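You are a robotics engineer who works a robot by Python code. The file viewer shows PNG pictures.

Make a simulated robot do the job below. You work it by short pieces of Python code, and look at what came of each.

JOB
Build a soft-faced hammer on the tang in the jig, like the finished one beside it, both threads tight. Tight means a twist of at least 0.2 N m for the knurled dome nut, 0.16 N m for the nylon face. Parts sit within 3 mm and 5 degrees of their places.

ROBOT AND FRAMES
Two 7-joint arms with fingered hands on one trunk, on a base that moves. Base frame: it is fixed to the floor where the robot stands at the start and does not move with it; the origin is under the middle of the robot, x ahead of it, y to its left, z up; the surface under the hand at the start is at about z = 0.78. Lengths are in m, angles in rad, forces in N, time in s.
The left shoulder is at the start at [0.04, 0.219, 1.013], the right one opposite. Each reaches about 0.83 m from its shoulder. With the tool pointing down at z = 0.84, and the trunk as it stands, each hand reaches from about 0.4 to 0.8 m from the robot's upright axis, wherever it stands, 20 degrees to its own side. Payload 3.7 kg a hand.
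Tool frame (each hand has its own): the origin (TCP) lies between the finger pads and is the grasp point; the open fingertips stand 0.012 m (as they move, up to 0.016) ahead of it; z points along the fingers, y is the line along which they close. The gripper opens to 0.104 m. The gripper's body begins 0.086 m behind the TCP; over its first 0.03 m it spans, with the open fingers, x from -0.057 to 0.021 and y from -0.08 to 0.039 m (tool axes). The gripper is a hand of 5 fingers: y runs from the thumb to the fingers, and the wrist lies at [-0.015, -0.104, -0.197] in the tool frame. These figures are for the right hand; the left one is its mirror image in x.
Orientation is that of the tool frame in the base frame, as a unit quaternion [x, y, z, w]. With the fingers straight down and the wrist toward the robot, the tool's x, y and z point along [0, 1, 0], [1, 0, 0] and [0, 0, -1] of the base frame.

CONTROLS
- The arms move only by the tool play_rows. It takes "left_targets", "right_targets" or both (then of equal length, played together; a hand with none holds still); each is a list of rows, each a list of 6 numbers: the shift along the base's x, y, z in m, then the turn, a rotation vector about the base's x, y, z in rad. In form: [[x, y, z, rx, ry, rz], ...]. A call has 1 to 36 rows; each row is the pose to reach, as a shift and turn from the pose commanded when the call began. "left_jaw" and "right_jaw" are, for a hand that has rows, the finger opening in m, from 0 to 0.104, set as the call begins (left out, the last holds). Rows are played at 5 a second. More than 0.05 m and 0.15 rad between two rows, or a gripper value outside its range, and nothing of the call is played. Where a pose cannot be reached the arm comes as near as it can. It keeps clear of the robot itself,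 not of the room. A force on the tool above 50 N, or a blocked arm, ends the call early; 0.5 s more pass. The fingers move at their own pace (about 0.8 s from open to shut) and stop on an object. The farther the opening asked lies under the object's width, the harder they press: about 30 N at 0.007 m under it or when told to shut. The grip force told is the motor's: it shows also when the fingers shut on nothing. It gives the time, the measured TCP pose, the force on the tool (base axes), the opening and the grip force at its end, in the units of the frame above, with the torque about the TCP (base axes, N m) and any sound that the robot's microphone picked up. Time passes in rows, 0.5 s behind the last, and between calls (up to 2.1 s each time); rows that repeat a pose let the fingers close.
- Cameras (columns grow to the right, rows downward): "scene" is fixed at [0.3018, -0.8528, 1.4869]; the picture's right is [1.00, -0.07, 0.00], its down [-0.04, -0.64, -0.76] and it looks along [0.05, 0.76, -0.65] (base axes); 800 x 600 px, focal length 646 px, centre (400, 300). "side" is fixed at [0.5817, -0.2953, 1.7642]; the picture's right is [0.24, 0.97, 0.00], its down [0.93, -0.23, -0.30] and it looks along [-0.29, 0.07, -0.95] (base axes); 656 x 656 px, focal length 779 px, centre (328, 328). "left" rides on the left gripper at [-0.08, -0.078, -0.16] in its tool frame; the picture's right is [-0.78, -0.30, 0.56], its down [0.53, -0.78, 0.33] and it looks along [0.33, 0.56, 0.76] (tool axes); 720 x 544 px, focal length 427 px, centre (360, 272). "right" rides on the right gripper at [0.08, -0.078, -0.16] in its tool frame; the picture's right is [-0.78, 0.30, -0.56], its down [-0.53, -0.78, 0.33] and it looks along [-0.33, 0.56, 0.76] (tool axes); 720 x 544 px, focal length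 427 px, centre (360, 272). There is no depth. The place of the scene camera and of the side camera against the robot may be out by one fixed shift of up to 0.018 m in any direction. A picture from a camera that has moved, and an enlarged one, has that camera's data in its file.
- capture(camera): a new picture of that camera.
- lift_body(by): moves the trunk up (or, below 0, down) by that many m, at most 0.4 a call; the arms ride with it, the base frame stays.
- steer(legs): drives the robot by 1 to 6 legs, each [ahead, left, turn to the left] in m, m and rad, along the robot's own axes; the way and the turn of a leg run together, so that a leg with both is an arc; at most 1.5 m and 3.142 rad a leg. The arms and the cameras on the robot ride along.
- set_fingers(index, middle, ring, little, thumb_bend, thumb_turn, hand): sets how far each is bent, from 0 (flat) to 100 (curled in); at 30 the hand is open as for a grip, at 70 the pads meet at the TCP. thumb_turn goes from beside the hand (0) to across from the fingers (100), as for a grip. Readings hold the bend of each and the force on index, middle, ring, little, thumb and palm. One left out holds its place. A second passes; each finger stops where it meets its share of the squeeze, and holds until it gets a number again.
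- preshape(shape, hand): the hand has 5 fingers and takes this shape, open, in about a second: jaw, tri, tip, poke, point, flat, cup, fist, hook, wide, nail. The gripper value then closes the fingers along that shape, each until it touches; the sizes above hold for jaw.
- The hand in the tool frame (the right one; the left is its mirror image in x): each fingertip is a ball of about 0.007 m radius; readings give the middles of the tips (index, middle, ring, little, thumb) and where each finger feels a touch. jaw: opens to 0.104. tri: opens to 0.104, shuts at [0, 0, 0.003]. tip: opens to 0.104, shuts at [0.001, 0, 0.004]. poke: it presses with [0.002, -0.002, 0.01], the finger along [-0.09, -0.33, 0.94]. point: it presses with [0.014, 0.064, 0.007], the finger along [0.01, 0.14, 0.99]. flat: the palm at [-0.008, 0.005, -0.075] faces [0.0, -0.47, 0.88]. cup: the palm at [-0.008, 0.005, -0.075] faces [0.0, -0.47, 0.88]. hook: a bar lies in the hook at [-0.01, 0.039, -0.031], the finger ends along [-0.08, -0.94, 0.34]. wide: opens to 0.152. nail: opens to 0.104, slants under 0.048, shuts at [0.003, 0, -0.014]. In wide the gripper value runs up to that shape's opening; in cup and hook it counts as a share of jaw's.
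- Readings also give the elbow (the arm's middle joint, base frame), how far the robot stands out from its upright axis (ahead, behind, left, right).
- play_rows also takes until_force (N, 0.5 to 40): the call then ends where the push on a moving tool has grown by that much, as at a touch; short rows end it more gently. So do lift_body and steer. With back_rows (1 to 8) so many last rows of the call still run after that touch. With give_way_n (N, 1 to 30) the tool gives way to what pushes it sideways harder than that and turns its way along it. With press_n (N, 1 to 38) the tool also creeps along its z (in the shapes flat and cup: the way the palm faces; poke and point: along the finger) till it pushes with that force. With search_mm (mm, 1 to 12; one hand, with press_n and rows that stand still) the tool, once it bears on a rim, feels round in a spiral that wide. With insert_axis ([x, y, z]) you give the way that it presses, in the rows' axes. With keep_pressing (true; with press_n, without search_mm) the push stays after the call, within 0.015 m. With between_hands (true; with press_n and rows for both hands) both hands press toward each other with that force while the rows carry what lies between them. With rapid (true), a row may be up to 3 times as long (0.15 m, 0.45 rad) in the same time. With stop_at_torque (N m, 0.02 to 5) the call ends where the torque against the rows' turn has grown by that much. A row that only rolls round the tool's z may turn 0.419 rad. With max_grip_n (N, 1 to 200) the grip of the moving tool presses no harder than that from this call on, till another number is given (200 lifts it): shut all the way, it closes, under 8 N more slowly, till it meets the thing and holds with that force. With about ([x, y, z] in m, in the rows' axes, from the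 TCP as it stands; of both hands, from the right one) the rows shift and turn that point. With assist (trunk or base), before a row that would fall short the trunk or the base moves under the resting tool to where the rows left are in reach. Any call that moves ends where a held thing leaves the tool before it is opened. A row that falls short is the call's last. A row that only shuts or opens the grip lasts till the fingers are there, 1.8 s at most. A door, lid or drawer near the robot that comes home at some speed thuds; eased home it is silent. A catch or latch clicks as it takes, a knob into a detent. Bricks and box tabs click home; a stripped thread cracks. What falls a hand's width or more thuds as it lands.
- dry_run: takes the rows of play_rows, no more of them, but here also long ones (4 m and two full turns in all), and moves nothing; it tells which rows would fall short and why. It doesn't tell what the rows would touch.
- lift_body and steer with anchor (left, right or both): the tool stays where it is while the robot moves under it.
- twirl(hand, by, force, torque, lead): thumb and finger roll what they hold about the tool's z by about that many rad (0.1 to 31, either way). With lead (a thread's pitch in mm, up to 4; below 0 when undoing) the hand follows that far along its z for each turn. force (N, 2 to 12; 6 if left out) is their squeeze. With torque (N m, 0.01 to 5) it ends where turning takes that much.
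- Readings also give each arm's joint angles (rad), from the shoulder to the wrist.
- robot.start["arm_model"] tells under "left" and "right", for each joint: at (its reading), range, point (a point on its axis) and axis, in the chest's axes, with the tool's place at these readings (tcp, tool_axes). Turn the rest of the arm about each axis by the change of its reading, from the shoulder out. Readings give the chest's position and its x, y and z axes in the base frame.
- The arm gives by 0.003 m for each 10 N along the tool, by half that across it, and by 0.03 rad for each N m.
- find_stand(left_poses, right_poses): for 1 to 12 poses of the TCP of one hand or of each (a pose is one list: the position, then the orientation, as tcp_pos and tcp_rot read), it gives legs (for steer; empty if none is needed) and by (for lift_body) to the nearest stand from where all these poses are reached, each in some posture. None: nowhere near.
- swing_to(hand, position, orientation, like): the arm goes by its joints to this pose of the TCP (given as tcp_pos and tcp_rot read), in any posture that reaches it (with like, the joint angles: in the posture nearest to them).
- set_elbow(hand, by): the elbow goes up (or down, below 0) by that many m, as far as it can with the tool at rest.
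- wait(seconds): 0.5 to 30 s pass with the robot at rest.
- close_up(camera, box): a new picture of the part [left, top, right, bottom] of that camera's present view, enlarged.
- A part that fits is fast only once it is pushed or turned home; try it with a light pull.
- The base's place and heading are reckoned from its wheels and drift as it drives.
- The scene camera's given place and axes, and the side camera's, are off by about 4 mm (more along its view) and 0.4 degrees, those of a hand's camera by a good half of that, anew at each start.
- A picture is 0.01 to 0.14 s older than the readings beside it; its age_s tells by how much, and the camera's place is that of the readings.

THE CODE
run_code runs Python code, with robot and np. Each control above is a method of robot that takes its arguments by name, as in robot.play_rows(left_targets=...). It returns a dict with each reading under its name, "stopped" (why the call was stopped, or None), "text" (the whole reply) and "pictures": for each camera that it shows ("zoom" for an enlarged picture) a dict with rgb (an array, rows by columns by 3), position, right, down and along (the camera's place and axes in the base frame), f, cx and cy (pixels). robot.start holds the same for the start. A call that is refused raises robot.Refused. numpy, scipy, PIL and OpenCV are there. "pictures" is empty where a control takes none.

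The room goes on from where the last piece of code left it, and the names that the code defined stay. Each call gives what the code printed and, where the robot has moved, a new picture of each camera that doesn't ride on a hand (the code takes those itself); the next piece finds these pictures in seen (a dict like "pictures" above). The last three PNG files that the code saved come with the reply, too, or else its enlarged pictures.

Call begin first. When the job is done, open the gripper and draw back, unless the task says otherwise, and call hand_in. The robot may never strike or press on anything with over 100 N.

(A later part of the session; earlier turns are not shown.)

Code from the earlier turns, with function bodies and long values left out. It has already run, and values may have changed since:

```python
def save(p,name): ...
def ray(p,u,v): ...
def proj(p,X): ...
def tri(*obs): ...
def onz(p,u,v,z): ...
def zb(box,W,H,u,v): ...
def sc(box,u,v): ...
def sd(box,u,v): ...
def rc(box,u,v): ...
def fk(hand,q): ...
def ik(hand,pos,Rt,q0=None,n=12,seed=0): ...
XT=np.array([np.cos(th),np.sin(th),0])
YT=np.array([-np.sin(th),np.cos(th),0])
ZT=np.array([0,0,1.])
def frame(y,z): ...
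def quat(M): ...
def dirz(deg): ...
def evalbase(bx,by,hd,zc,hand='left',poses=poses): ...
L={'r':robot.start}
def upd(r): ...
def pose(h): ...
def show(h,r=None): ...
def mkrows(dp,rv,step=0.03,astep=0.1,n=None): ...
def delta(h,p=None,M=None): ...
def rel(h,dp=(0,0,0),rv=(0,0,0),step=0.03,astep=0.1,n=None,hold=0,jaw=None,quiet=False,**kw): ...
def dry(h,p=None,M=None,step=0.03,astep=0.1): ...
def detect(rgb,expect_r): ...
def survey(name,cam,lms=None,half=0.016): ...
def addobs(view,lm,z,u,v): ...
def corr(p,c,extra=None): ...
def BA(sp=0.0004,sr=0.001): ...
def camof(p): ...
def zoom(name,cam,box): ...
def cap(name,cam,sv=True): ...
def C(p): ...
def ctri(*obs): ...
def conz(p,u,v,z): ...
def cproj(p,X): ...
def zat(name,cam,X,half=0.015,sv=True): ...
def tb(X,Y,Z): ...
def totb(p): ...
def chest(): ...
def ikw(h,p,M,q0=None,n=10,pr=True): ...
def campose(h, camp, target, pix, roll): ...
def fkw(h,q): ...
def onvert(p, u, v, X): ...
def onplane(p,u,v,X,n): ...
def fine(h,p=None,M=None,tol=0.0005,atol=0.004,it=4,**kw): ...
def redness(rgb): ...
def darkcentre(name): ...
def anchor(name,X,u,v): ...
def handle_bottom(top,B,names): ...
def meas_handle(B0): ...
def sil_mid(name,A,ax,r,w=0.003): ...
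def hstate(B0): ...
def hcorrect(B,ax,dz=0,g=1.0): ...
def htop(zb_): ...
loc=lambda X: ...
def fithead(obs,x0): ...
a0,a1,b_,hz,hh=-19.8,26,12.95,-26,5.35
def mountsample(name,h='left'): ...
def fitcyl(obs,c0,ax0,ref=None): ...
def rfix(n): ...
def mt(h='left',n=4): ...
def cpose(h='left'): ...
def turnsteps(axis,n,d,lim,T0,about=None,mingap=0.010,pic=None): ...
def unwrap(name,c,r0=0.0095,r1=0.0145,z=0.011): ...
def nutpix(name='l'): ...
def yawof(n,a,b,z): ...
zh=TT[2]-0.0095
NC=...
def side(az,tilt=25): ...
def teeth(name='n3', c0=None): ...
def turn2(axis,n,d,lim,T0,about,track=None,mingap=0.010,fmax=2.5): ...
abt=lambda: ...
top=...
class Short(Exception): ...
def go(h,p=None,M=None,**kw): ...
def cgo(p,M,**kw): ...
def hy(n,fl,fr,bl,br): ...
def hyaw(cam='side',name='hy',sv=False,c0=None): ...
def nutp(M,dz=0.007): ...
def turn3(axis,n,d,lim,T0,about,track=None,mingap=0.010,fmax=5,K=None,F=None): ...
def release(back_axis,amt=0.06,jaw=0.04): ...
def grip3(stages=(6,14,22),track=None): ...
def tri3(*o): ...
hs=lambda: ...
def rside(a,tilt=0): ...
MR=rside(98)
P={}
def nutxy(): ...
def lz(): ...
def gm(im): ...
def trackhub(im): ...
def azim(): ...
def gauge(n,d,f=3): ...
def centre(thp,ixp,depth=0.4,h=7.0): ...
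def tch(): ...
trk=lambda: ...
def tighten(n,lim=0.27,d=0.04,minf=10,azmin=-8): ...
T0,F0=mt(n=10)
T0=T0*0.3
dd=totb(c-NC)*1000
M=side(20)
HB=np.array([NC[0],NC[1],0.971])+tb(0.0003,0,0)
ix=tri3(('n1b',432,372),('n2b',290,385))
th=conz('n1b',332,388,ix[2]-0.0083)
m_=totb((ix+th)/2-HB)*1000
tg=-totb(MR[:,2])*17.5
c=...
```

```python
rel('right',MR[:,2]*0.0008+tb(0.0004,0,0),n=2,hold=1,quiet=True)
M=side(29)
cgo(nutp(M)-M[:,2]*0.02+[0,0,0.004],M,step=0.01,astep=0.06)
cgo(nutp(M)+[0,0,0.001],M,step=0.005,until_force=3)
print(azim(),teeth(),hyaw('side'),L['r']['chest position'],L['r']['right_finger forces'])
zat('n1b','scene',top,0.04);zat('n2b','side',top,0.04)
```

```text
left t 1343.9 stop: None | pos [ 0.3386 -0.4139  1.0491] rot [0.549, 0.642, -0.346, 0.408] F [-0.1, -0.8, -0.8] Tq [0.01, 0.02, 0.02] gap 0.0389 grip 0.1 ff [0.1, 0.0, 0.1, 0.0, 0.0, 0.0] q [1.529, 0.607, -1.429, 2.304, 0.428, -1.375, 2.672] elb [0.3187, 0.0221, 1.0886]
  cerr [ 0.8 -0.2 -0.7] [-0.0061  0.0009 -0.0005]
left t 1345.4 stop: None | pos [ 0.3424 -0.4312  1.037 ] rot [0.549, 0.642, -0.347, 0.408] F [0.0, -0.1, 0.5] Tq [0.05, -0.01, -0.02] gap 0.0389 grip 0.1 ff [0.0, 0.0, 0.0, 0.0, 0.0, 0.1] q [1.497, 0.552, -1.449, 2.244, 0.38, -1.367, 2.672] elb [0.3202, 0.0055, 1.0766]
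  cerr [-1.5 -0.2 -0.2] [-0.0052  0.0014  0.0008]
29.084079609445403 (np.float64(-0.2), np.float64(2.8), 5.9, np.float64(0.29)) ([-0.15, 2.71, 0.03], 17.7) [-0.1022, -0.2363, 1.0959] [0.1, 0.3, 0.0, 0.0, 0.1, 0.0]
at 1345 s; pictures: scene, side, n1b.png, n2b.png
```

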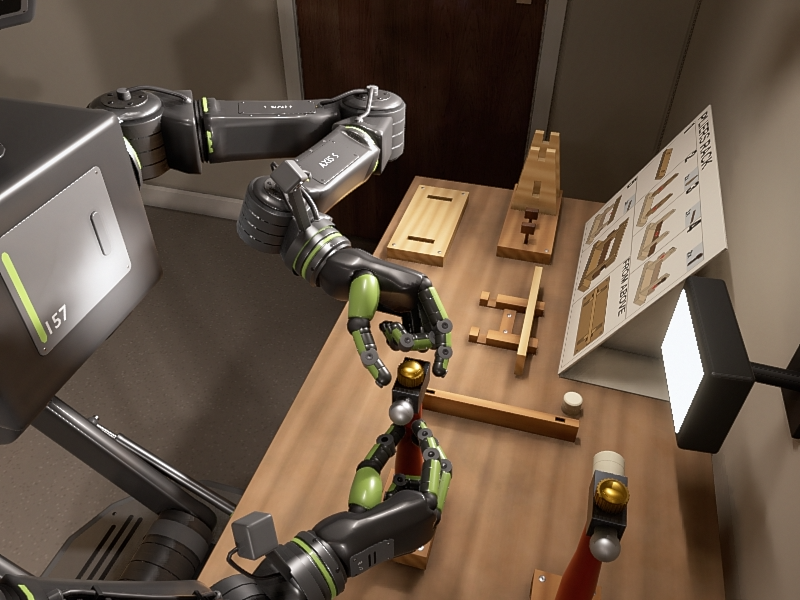

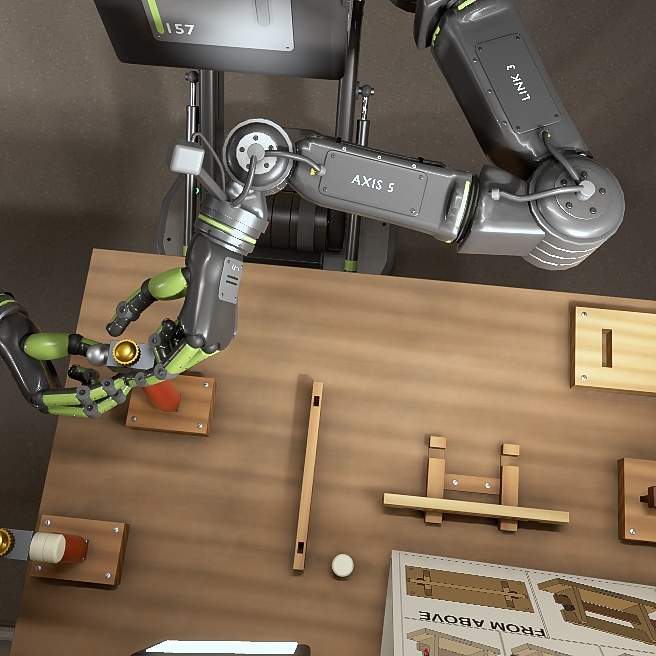

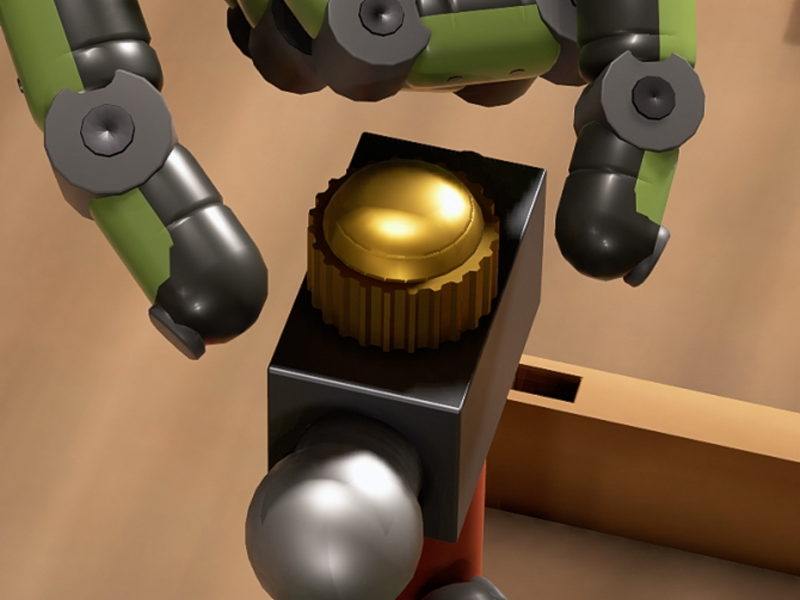

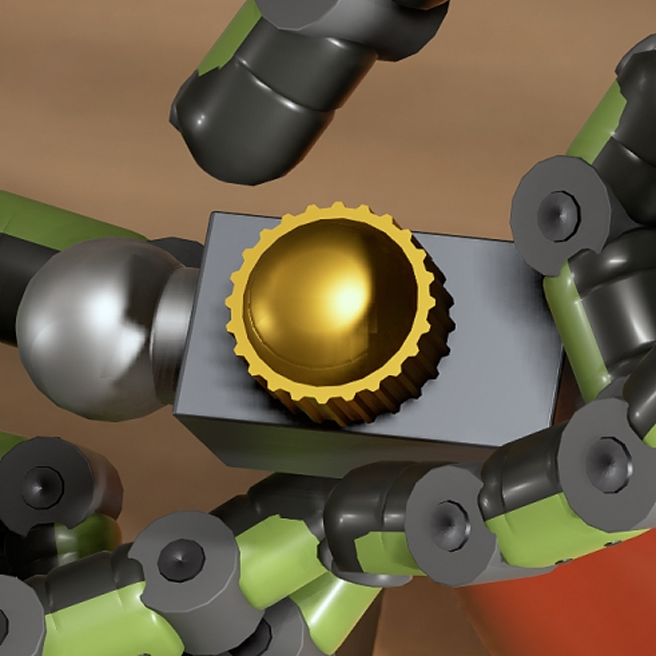

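```python
centre((210,286,243,124),(607,229,382,518),depth=0.8,h=6.9)
T0,F0=mt(n=10);print(T0,F0);T0=T0*0.3
ok=grip3((6,12,19,27),lambda:(teeth()[:3],tch(),L['r']['right_finger forces']))
for i in range(5):
    F=totb(mt(n=1)[1]);print(np.round(F,1),teeth()[:3],L['r']['right_finger forces'],L['r']['right_mean force'])
    if F[1]>1.3 or not ok: break
    rel('left',tb(0,-0.0007,0),n=2,hold=1,quiet=True)
zat('n1b','scene',top,0.04);zat('n2b','side',top,0.04)
```

```text
[-21.9 -12.6   8.4] [24.6 12.7  7.4] [1.4 0.1 7.9] move [-0.9  2.  -1. ]
[ 0.001  0.007 -0.003] [ 0.035  0.009 -0.059]
6 None [-0.02   0.018  0.001] [ 0.3  0.3 -0. ] 0.0181 [6.2, 0.0, 0.0, 0.0, 6.0, 0.0] [[-0.9, 15.2, 3.7], [-0.2, -20.7, 3.0]] ((np.float64(-1.4), np.float64(1.8), 6.0), [[-0.6, -5.2, -0.2], [0.2, 6.2, 0.3]], [0.1, 0.0, 0.0, 0.0, 0.8, 0.1])
12 None [ 0.005 -0.012  0.031] [-0.4  0.3  0.9] 0.0181 [11.6, 0.1, 0.0, 0.0, 11.8, 0.1] [[0.0, 14.7, 3.4], [-1.0, -18.8, 3.3]] ((np.float64(-1.4), np.float64(2.2), 5.8), [[-0.3, -3.5, 1.3], [1.0, 4.3, -0.5]], [0.0, 1.4, 0.0, 0.1, 0.9, 0.1])
19 None [-0.02   0.008  0.021] [-0.3  0.5  0.1] 0.0159 [17.9, 0.1, 0.0, 0.0, 17.8, 0.1] [[-1.9, 14.4, 3.8], [0.4, -18.1, 2.1]] ((np.float64(-1.6), np.float64(2.0), 4.79), [[0.7, -3.6, 0.1], [-0.2, 4.2, 0.2]], [0.0, 1.4, 0.0, 0.0, 0.9, 0.0])
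27 None [-0.01  -0.047  0.036] [-0.5  0.3 -0. ] 0.0145 [26.5, 0.1, 0.1, 0.1, 26.6, 0.0] [[-0.4, 14.9, 3.8], [0.2, -18.0, 2.2]] ((np.float64(-1.4), np.float64(2.4), 4.69), [[0.3, -5.0, 0.5], [-0.5, 5.1, -0.2]], [0.0, 1.5, 0.1, 0.0, 0.5, 0.1])
[-0.5  0.3 -0.5] (np.float64(-1.4), np.float64(2.4), 4.69) [0.1, 1.5, 0.0, 0.0, 0.5, 0.1] [1.05, -1.49, -0.23]
[-0.4  0.7 -0.4] (np.float64(-1.2), np.float64(1.6), 4.68) [0.1, 2.0, 0.0, 0.0, 1.0, 0.0] [0.58, -2.14, -0.23]
[-0.5  1.2  0.3] (np.float64(-1.2), np.float64(1.8), 4.7) [0.1, 2.1, 0.0, 0.0, 1.0, 0.1] [0.66, -1.92, -0.37]
[-0.5  1.5  0.2] (np.float64(-1.4), np.float64(1.4), 4.49) [0.0, 2.0, 0.0, 0.1, 2.0, 0.0] [0.4, -3.43, 0.98]
at 1371 s; pictures: scene, side, n1b.png, n2b.png
```

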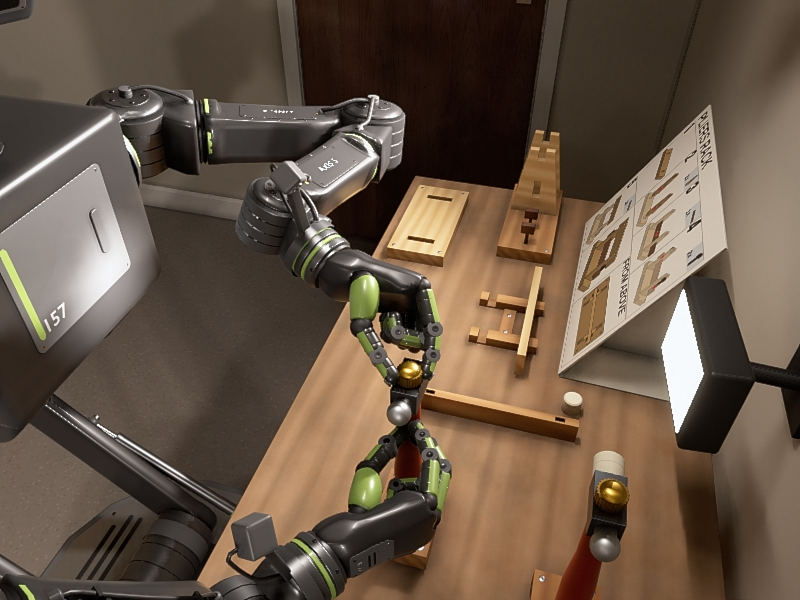

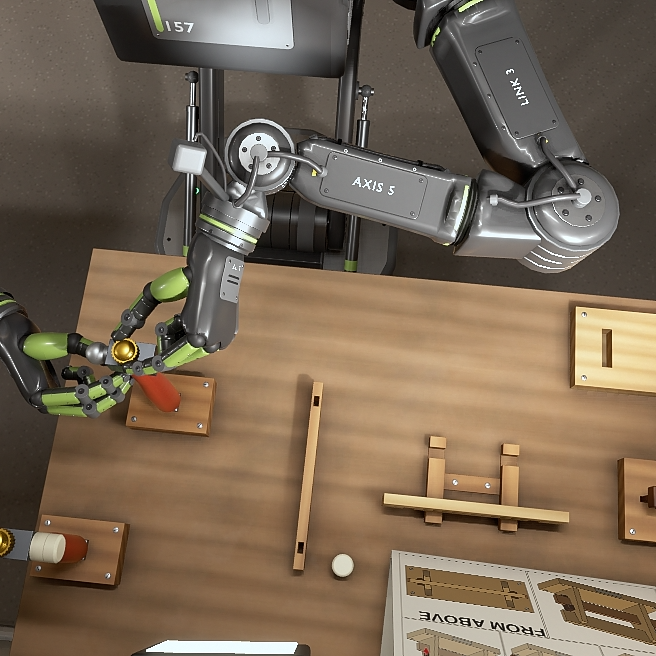

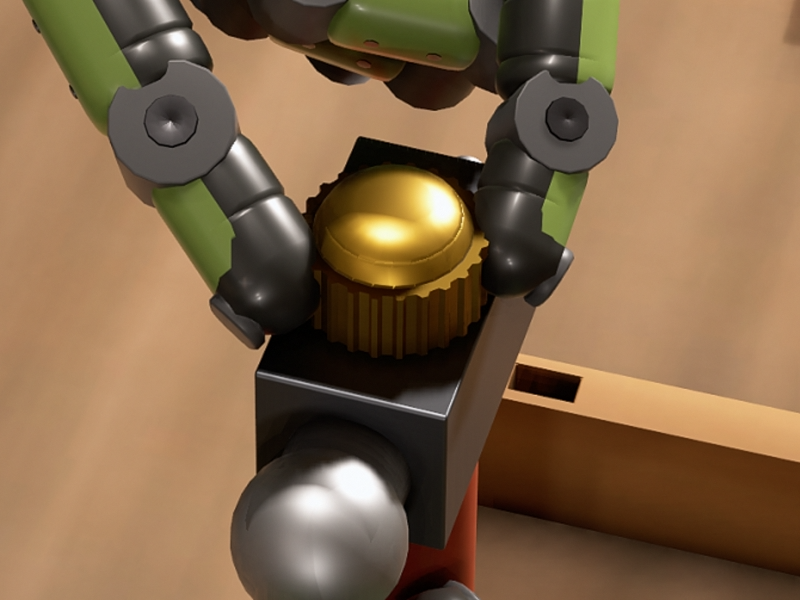

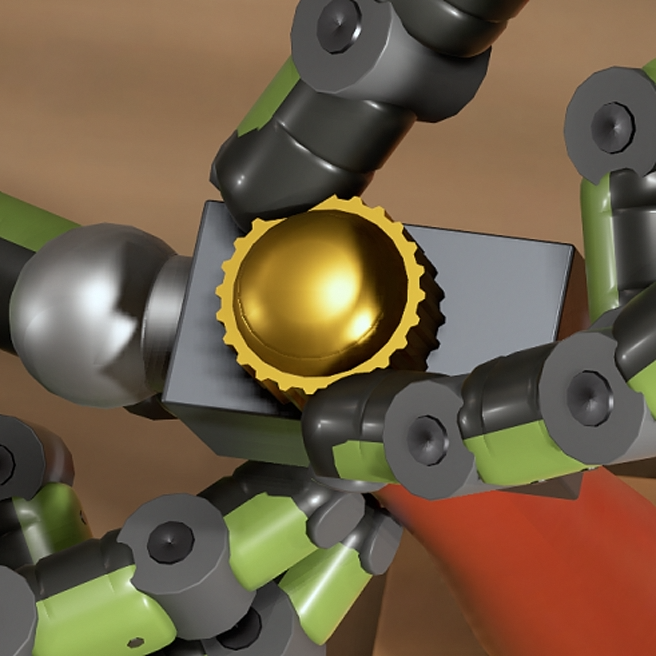

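```python
abt2=lambda:pose('left')[1]@np.array([0,-0.0015,0.003])
def tighten2(n,lim=0.27,d=0.04,minf=19,azmin=-8,fy=1.8):
    c0=teeth();F=totb(np.array(L['r']['left_mean force']))
    for i in range(n):
        if azim()-np.degrees(d)<azmin-0.5: print('end of stroke');break
        dp=np.clip(np.array([F[0]*0.0002,(F[1]-fy)*0.0003,F[2]*0.00012]),-0.0005,0.0005)
        r=rel('left',tb(*dp),-ZT*d,n=2,hold=1,quiet=True,about=list(map(float,abt2())));Tq,Fw=mt(n=5);F=totb(Fw);r2=L['r'];ft=np.array(r2['left_fingertips'])
        t=((Tq-T0)-np.cross(abt2(),Fw))[2];c=teeth()
        print('az %.1f'%azim(),r['stopped'],'twist %.3f'%t,'F',np.round(F,1),r2['left_finger forces'][0],r2['left_finger forces'][4],np.round(ft[[0,4]]*1000,1).tolist(),[float(x) for x in c[:3]],hyaw('scene')[0][2],tch(),'R',r2['right_finger forces'][:2],r2['right_finger forces'][4],r2['chest position'][2])
        if r['stopped'] or t>lim or abs(c[1]-c0[1])>2.2 or abs(c[0]-c0[0])>2.8 or min(r2['left_finger forces'][0],r2['left_finger forces'][4])<minf or np.linalg.norm(F)>6 or min(ft[0,0],ft[4,0])<-0.0035: print('halt');break
tighten2(7)
zat('n1b','scene',top,0.04);zat('n2b','side',top,0.04)
```

```text
az 27.1 None twist 0.081 F [-0.6  1.2 -0.1] 26.8 26.8 [[-0.4, 14.9, 3.8], [-0.4, -18.9, 2.8]] [-1.2, 1.4, 4.11] -1.55 [[0.8, -3.7, -0.1], [0.2, 6.3, -1.1]] R [0.1, 2.3] 1.1 1.0974
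az 24.8 None twist 0.163 F [-0.6  1.4  0. ] 27.0 26.9 [[0.0, 13.9, 3.9], [-0.4, -18.9, 2.8]] [-1.0, 1.2, 3.54] -1.8 [[0.3, -2.5, 0.2], [0.0, 5.9, -1.1]] R [0.0, 2.7] 1.0 1.0974
az 22.7 None twist 0.202 F [-0.2  1.9  0.1] 26.9 26.1 [[-1.1, 13.6, 4.4], [-1.1, -17.4, 2.8]] [-0.8, 0.6, 2.82] -2.0 [[0.3, -2.3, 1.2], [0.9, 3.0, -0.8]] R [0.0, 2.7] 1.7 1.0974
az 18.8 stopped in row 3 (right hand): the held thing left the tool; the commanded pose is now the measured one twist -0.364 F [-0.6 -1.7  2.3] 26.1 25.1 [[-1.4, 6.6, 3.3], [3.1, -13.6, 0.4]] [2.6, -1.0, 4.14] 3.9 [[-0.6, 2.3, -4.9], [3.9, -1.1, 6.8]] R [0.1, 0.0] 0.0 1.0975
halt
at 1385 s; pictures: scene, side, n1b.png, n2b.png
```

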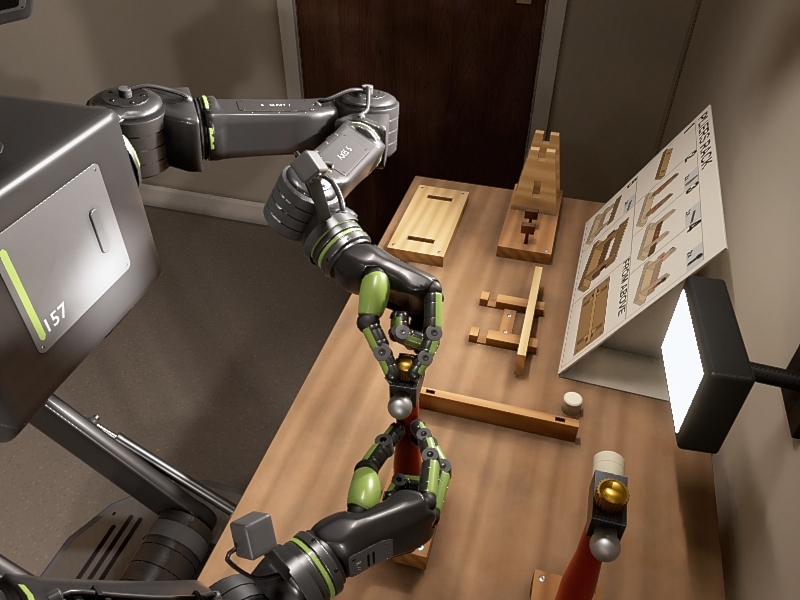

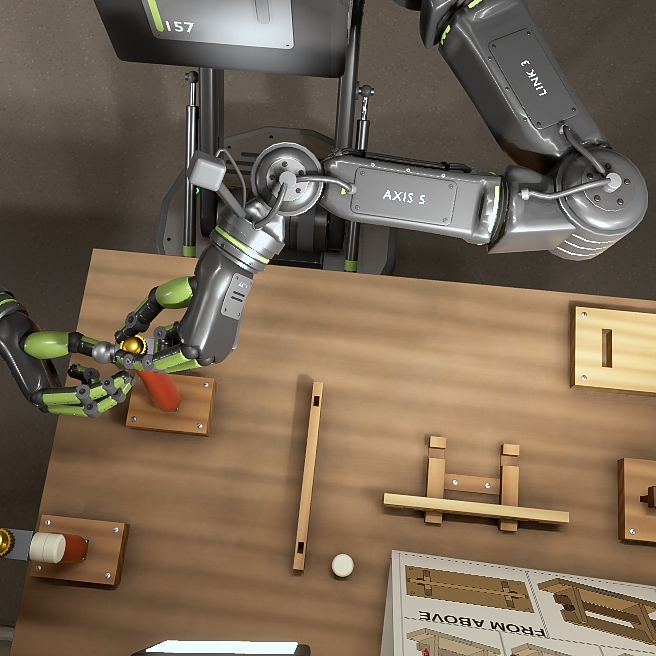

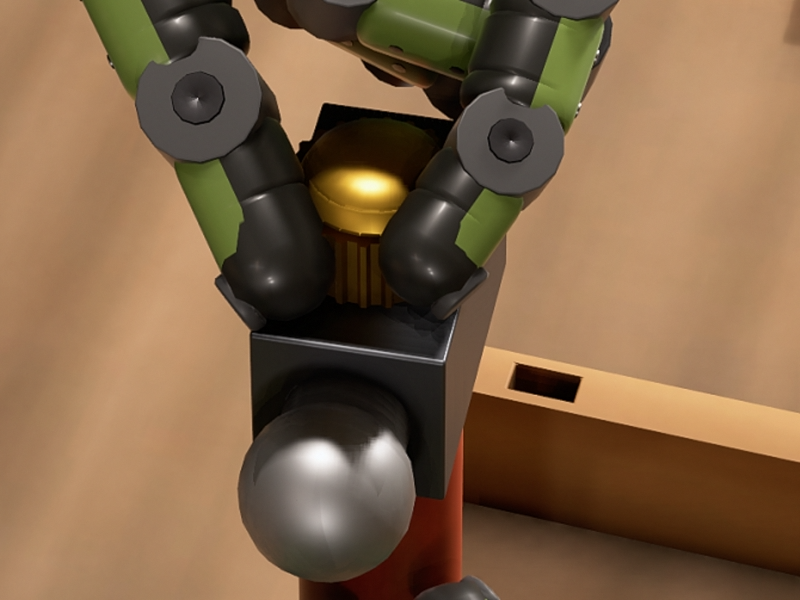

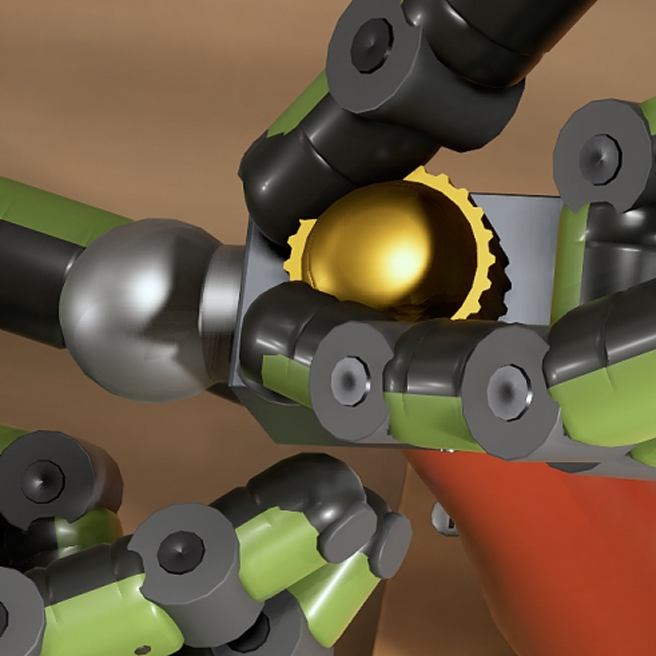

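```python
r=rel('left',hold=5,n=1,jaw=0.0,max_grip_n=3)
for j in (0.012,0.017,0.022,0.028,0.038):
    r=rel('left',[0,0,0.0002],hold=4,n=1,jaw=j,quiet=True);print(j,r['stopped'],r['left_contact_force'],r['left_finger_gap'],r['left_finger forces'],r['right_finger forces'],[r[k] for k in r if 'sound' in k or 'heard' in k])
print(teeth(),hyaw('side'),hyaw('scene'))
zat('n1b','scene',top,0.04);zat('n2b','side',top,0.04)
```

```text
left t 1386.4 stop: None | pos [ 0.3406 -0.4333  1.0388] rot [0.597, 0.595, -0.381, 0.379] F [0.0, -1.7, 3.8] Tq [0.0, 0.03, -0.01] gap 0.0078 grip 3.0 ff [1.0, 0.1, 0.0, 0.0, 3.2, 0.0] q [1.433, 0.639, -1.386, 2.222, 0.438, -1.127, 2.519] elb [0.3137, 0.0313, 1.0658]
0.012 None [-1.0, -0.5, 0.9] 0.0128 [0.9, 0.0, 0.0, 0.0, 1.3, 0.0] [0.0, 0.1, 0.0, 0.0, 0.0, 0.0] []
0.017 None [0.7, 0.1, -0.2] 0.0156 [0.0, 0.1, 0.0, 0.0, 0.3, 0.1] [0.0, 0.1, 0.0, 0.0, 0.1, 0.0] []
0.022 None [0.4, 0.3, -0.6] 0.0183 [0.4, 0.0, 0.0, 0.0, 0.3, 0.0] [0.0, 0.0, 0.1, 0.0, 0.0, 0.0] []
0.028 None [0.8, -0.1, 0.4] 0.0279 [0.0, 0.0, 0.0, 0.0, 0.1, 0.1] [0.1, 0.3, 0.0, 0.0, 0.0, 0.0] []
0.038 None [0.4, -0.3, -0.6] 0.0373 [0.0, 0.0, 0.1, 0.0, 0.1, 0.0] [0.0, 0.4, 0.1, 0.0, 0.1, 0.0] []
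(np.float64(-1.8), np.float64(2.8), 7.14, np.float64(0.291)) ([-1.73, 2.77, 2.39], 16.7) ([-1.55, 2.05, 2.57], 23.1)
at 1394 s; pictures: scene, side, n1b.png, n2b.png
```

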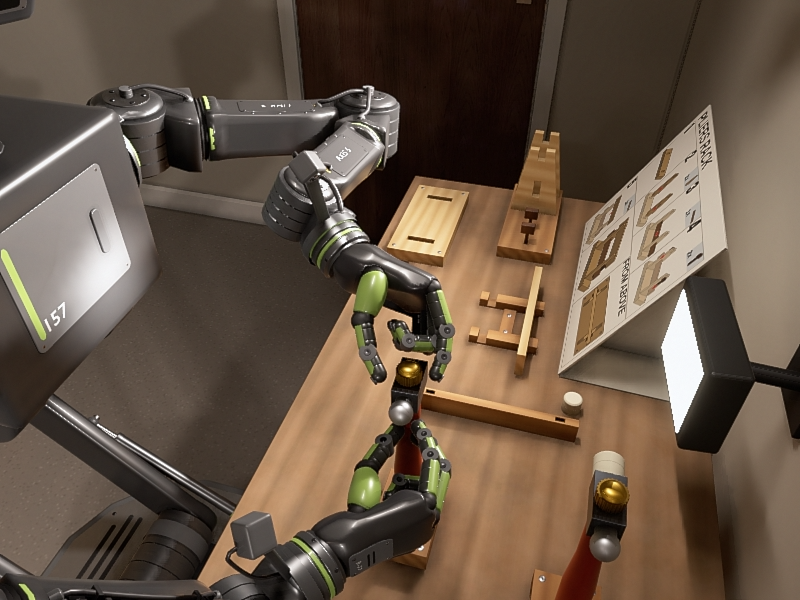

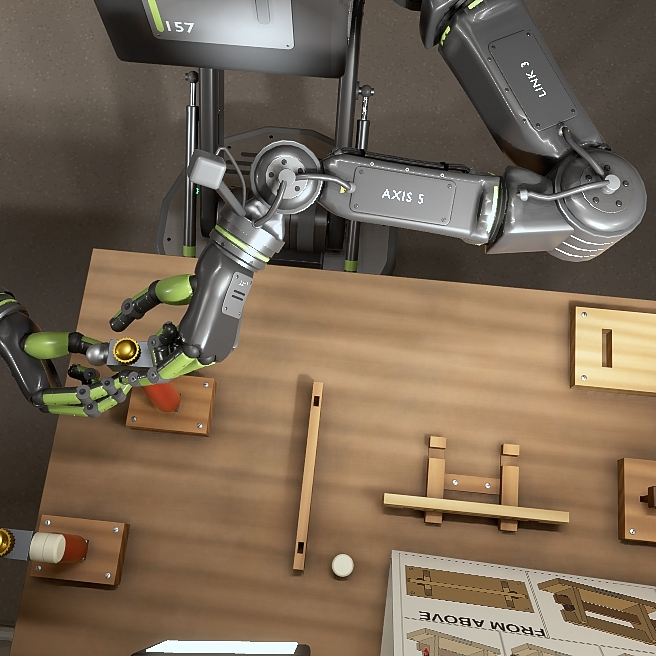

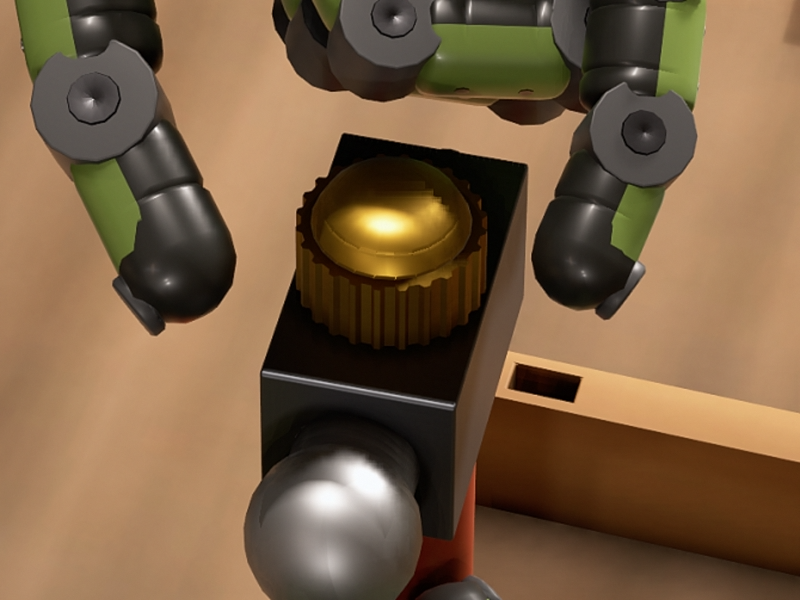

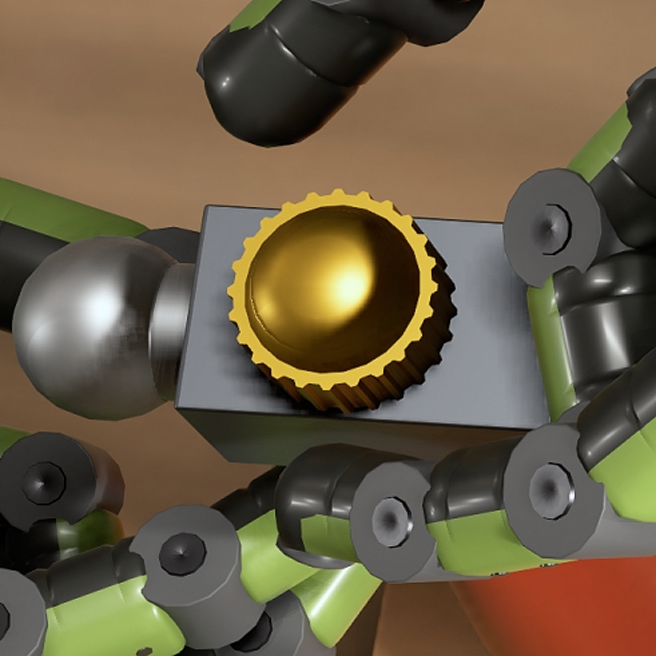

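```python
rel('right',-MR[:,2]*0.005,n=4,hold=1,quiet=True)
rel('left',[0,0,0.001],ZT*np.radians(33-azim()),astep=0.06,hold=1,about=list(map(float,abt())))
print(azim(),teeth(),hyaw('side'),hyaw('scene'),L['r']['right_finger forces'])
zat('n1b','scene',top,0.04);zat('n2b','side',top,0.04);zat('n3b','right',top,0.04)
```

```text
left t 1396.3 stop: None | pos [ 0.339  -0.432   1.0375] rot [0.525, 0.66, -0.334, 0.42] F [-0.1, 0.2, -0.3] Tq [-0.01, 0.01, 0.01] gap 0.0373 grip 0.0 ff [0.1, 0.0, 0.1, 0.0, 0.1, 0.1] q [1.428, 0.487, -1.389, 2.253, 0.333, -1.51, 2.665] elb [0.3192, -0.0155, 1.0613]
33.00628895031707 (np.float64(0.4), np.float64(-0.4), 7.22, np.float64(0.29)) ([0.5, -0.66, 2.33], 15.1) ([0.56, -0.82, 2.38], 21.4) [0.0, 0.0, 0.0, 0.0, 0.1, 0.1]
at 1396 s; pictures: scene, side, n1b.png, n2b.png, n3b.png
```

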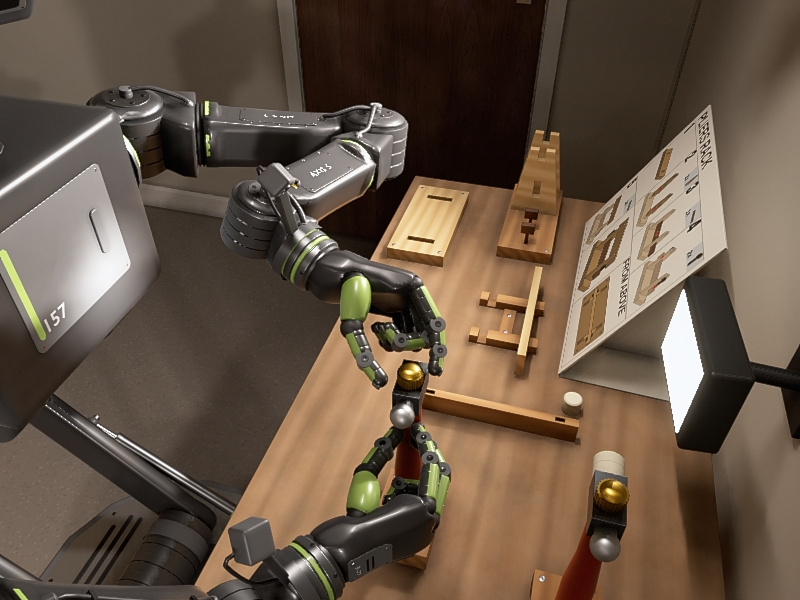

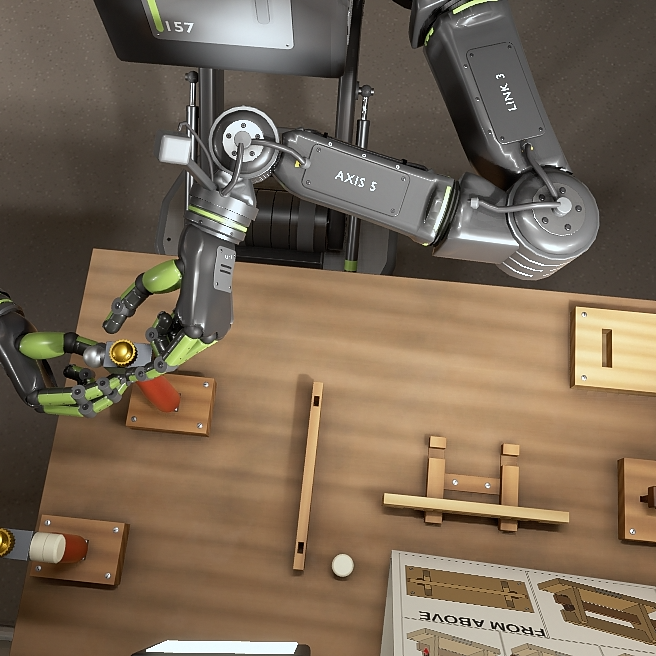

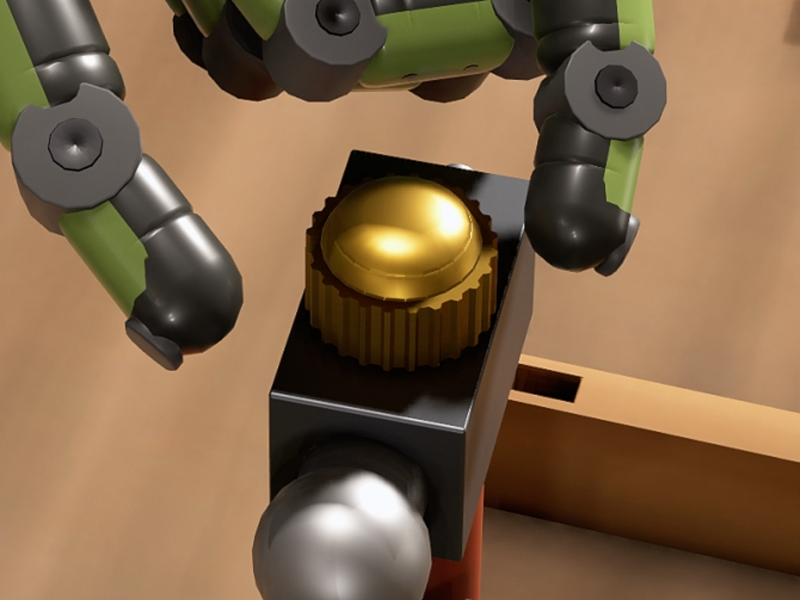

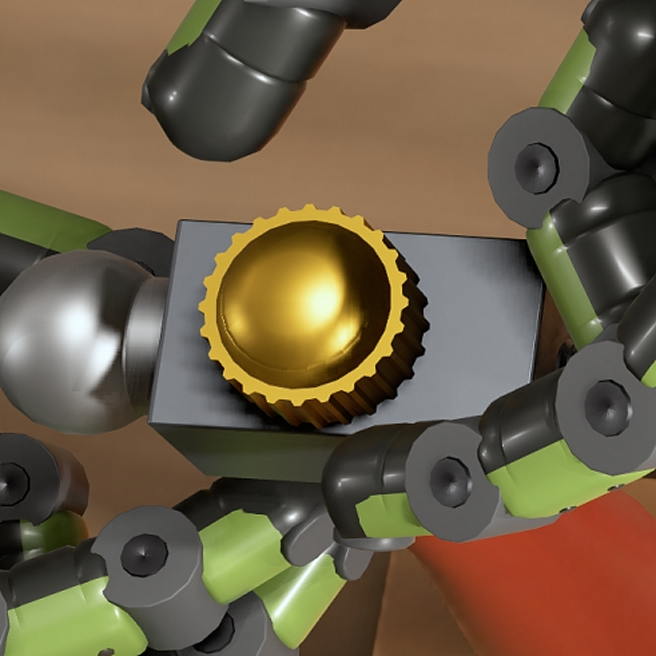

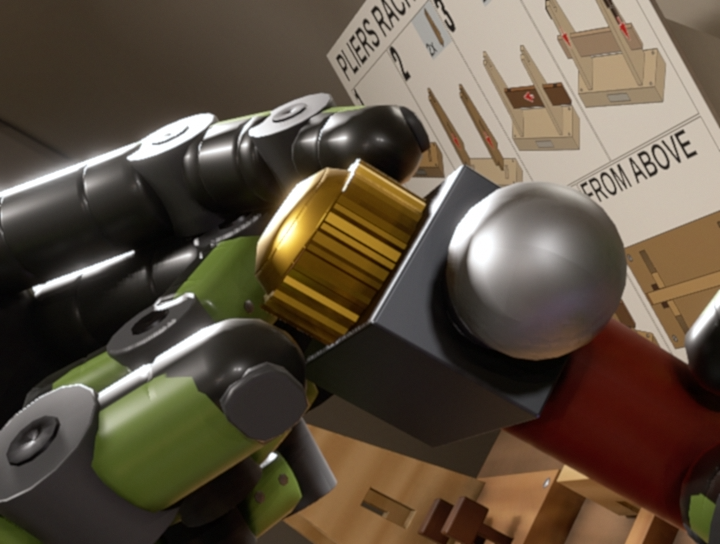

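```python
def headpts(x):
    a=np.radians(x[2]);ex=np.cos(a)*XT+np.sin(a)*YT;ey=-np.sin(a)*XT+np.cos(a)*YT;c=np.array([NC[0],NC[1],zh])+tb(x[0],x[1],0)/1000
    return lambda X,Y,Z:c+(X*ex+Y*ey+Z*ZT)/1000
hp=headpts([0.5,-0.66,2.35])
obs=[((b_,a0,0),464,165),((-b_,a0,0),372,320),((-b_,a1,0),306,359),((-b_,a0,-26),538,417),((-b_,a1,-26),436,445)]
D=np.array([np.array([u,v])-cproj('n3b',hp(*l)) for l,u,v in obs]);print(np.round(D,1))
d=D[:3].mean(0);P['n3b']=dict(P['n3b'],cx=P['n3b']['cx']+d[0],cy=P['n3b']['cy']+d[1])
for nm,o in (('thumb',(('n1b',184,295),('n2b',214,100),('n3b',250,373))),('index',(('n1b',577,220),('n2b',380,484),('n3b',382,150)))):
    print(nm,'2 views',np.round(totb(tri3(*o[:2])-NC)*1000,1),'3 views',np.round(totb(tri3(*o)-NC)*1000,1),'side+right',np.round(totb(tri3(*o[1:])-NC)*1000,1))
cam=C('n3b');n_=hp(0,0,0)-cam['position'];n_[2]=0
for uv in ((358,158),(428,203),(264,303)): print(np.round(totb(onplane('n3b',*uv,hp(0,0,0),n_)-NC)*1000,1))
print('px/mm at thumb',cam['f']/((NC+tb(-0.022,-0.015,0.009)-cam['position'])@cam['along'])/1000,'index',cam['f']/((NC+tb(0.022,0.015,0.009)-cam['position'])@cam['along'])/1000)
```

```text
[[ 19.3   2.3]
 [ 22.1  -1.8]
 [ 29.8 -12.5]
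 [ 18.6  -0.2]
 [ 16.9  -3.1]]
thumb 2 views [-24.2 -16.2   9.8] 3 views [-24.2 -16.1   9.3] side+right [-24.2 -16.4   9. ]
index 2 views [20.7 12.1  8.6] 3 views [20.5 12.2  8.3] side+right [20.3 12.1  8.2]
[11.5 -3.6 11.5]
[11.2 -3.5 -0.4]
[-11.9   2.7  11.1]
px/mm at thumb 7.85173005115744 index 6.16705194812239
at 1396 s; pictures: none, as the robot has not moved
```

```python
rel('left',tb(3.4,2.0,0)/1000,n=4,hold=2,until_force=2,quiet=True)
print(azim(),teeth(),L['r']['chest position'])
zat('n1b','scene',top,0.04);zat('n2b','side',top,0.04);zat('n3b','right',top,0.04)
```

```text
32.85621801912909 (np.float64(0.4), np.float64(-0.4), 7.19, np.float64(0.289)) [-0.1018, -0.2356, 1.0978]
at 1398 s; pictures: scene, side, n1b.png, n2b.png, n3b.png
```

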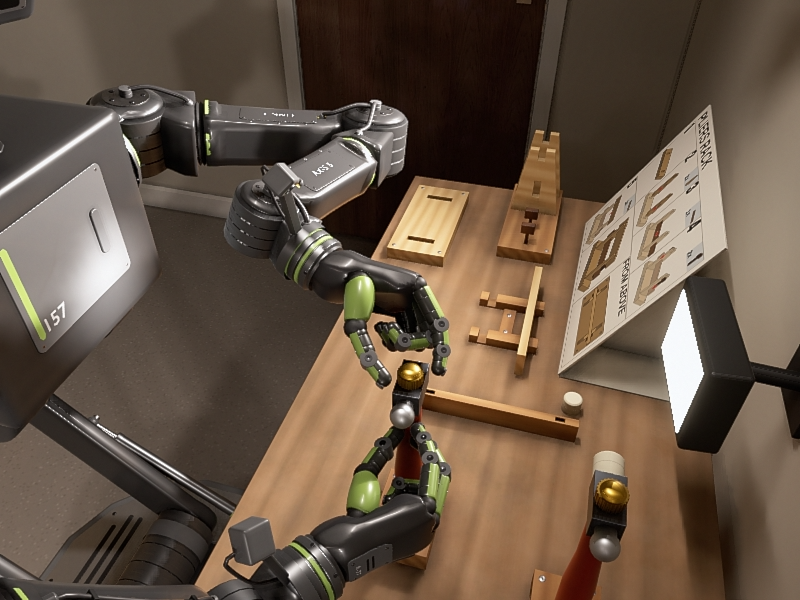

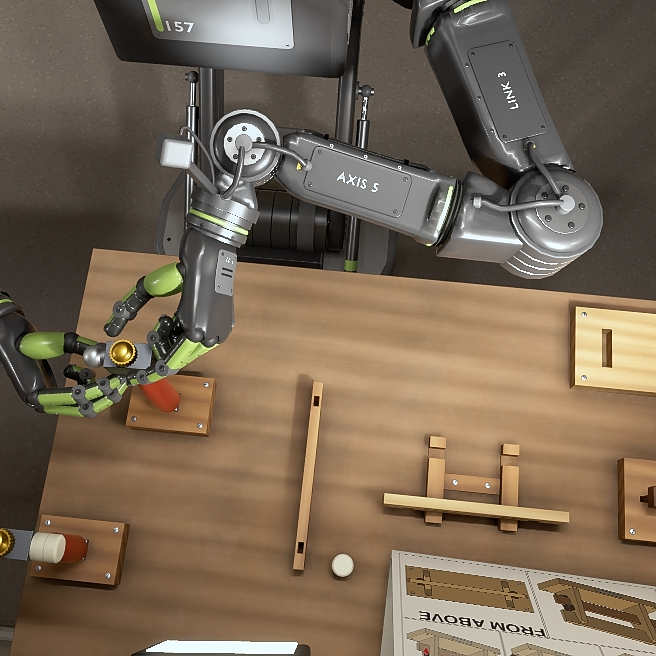

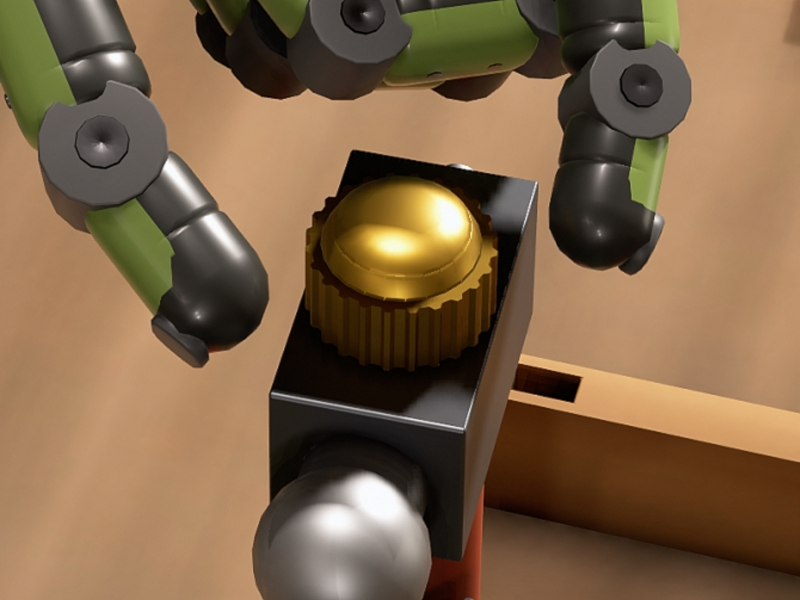

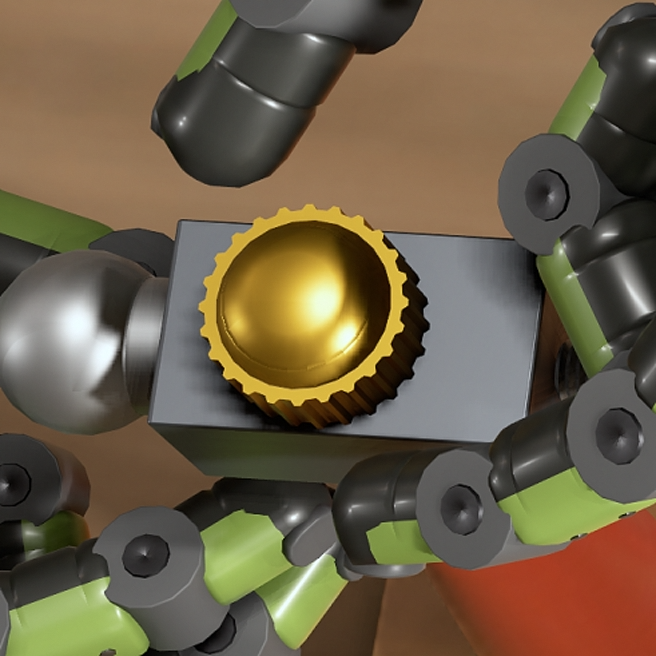

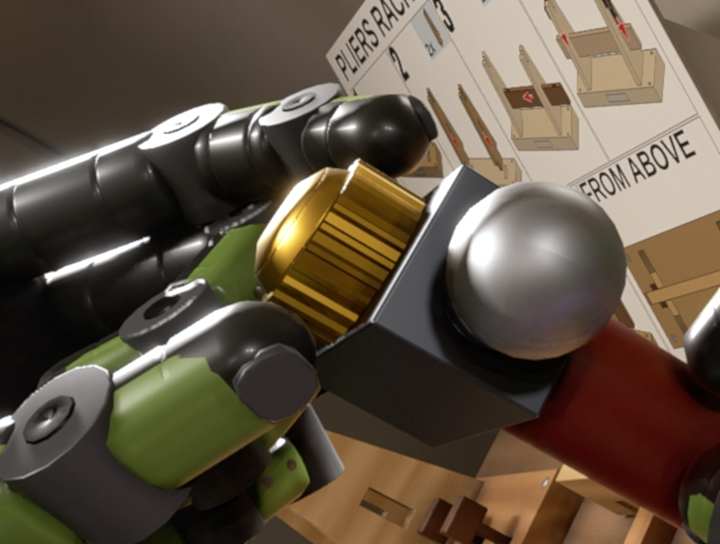

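```python
def rfx(n='n3b',d=(19.2,-0.7)): P[n]=dict(P[n],cx=P[n]['cx']+d[0],cy=P[n]['cy']+d[1])
rfx()
th=tri3(('n1b',210,292),('n2b',224,126),('n3b',263,356));ix=tri3(('n1b',602,218),('n2b',390,510),('n3b',391,139))
print(np.round(totb(th-NC)*1000,1),np.round(totb(ix-NC)*1000,1),np.round(totb((th+ix)/2-NC)*1000,1))
T0,F0=mt(n=10);print(T0,F0);T0=T0*0.3
ok=grip3((6,13,20),lambda:(teeth()[:3],tch()))
zat('n1b','scene',top,0.04);zat('n2b','side',top,0.04);zat('n3b','right',top,0.04)
```

```text
[-21.1 -14.5   8.8] [23.7 13.7  7.8] [ 1.3 -0.4  8.3]
[-0.011  0.004  0.003] [0.125 0.023 0.004]
6 None [-0.002 -0.011  0.009] [ 0.1 -0.1 -0.2] 0.0217 [5.1, 0.1, 0.2, 0.1, 4.8, 0.0] [[0.5, 16.7, 3.6], [0.3, -18.8, 3.2]] ((np.float64(0.2), np.float64(-0.4), 7.24), [[-0.8, -5.7, -0.3], [-0.4, 6.2, 0.0]])
13 None [ 0.003 -0.006 -0.006] [0.1 0.1 0.1] 0.0207 [11.5, 0.1, 0.1, 0.1, 11.4, 0.0] [[-0.8, 15.0, 4.5], [0.4, -17.7, 3.4]] ((np.float64(0.2), np.float64(-0.4), 6.99), [[-0.3, -4.5, -0.2], [-0.2, 4.5, -0.7]])
Traceback (most recent call last):
  File "code192", line 6, in <module>
    ok=grip3((6,13,20),lambda:(teeth()[:3],tch()))
  File "code133", line 8, in grip3
    print(g,r['stopped'],np.round(Tq-T0,3),np.round(totb(F),1),L['r']['left_finger_gap'],L['r']['left_finger forces'],np.round(np.array(L['r']['left_fingertips'])[[0,4]]*1000,1).tolist(),track() if track else '')
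                                                                                                                                                                                           ~~~~~^^
  File "code192", line 6, in <lambda>
    ok=grip3((6,13,20),lambda:(teeth()[:3],tch()))
                                           ~~~^^
  File "code178", line 7, in tch
    r=L['r'];return [np.round((np.array(r['left_touch'][k])-r['left_fingertips'][k])*1000,1).tolist() if r['left_touch'][k] else None for k in (0,4)]
                                                                                                         ~^^^^^^^^^^^^^^
KeyError: 'left_touch'
at 1414 s; pictures: scene, side, 3542_zoom.png, 3547_zoom.png, 3552_zoom.png
```

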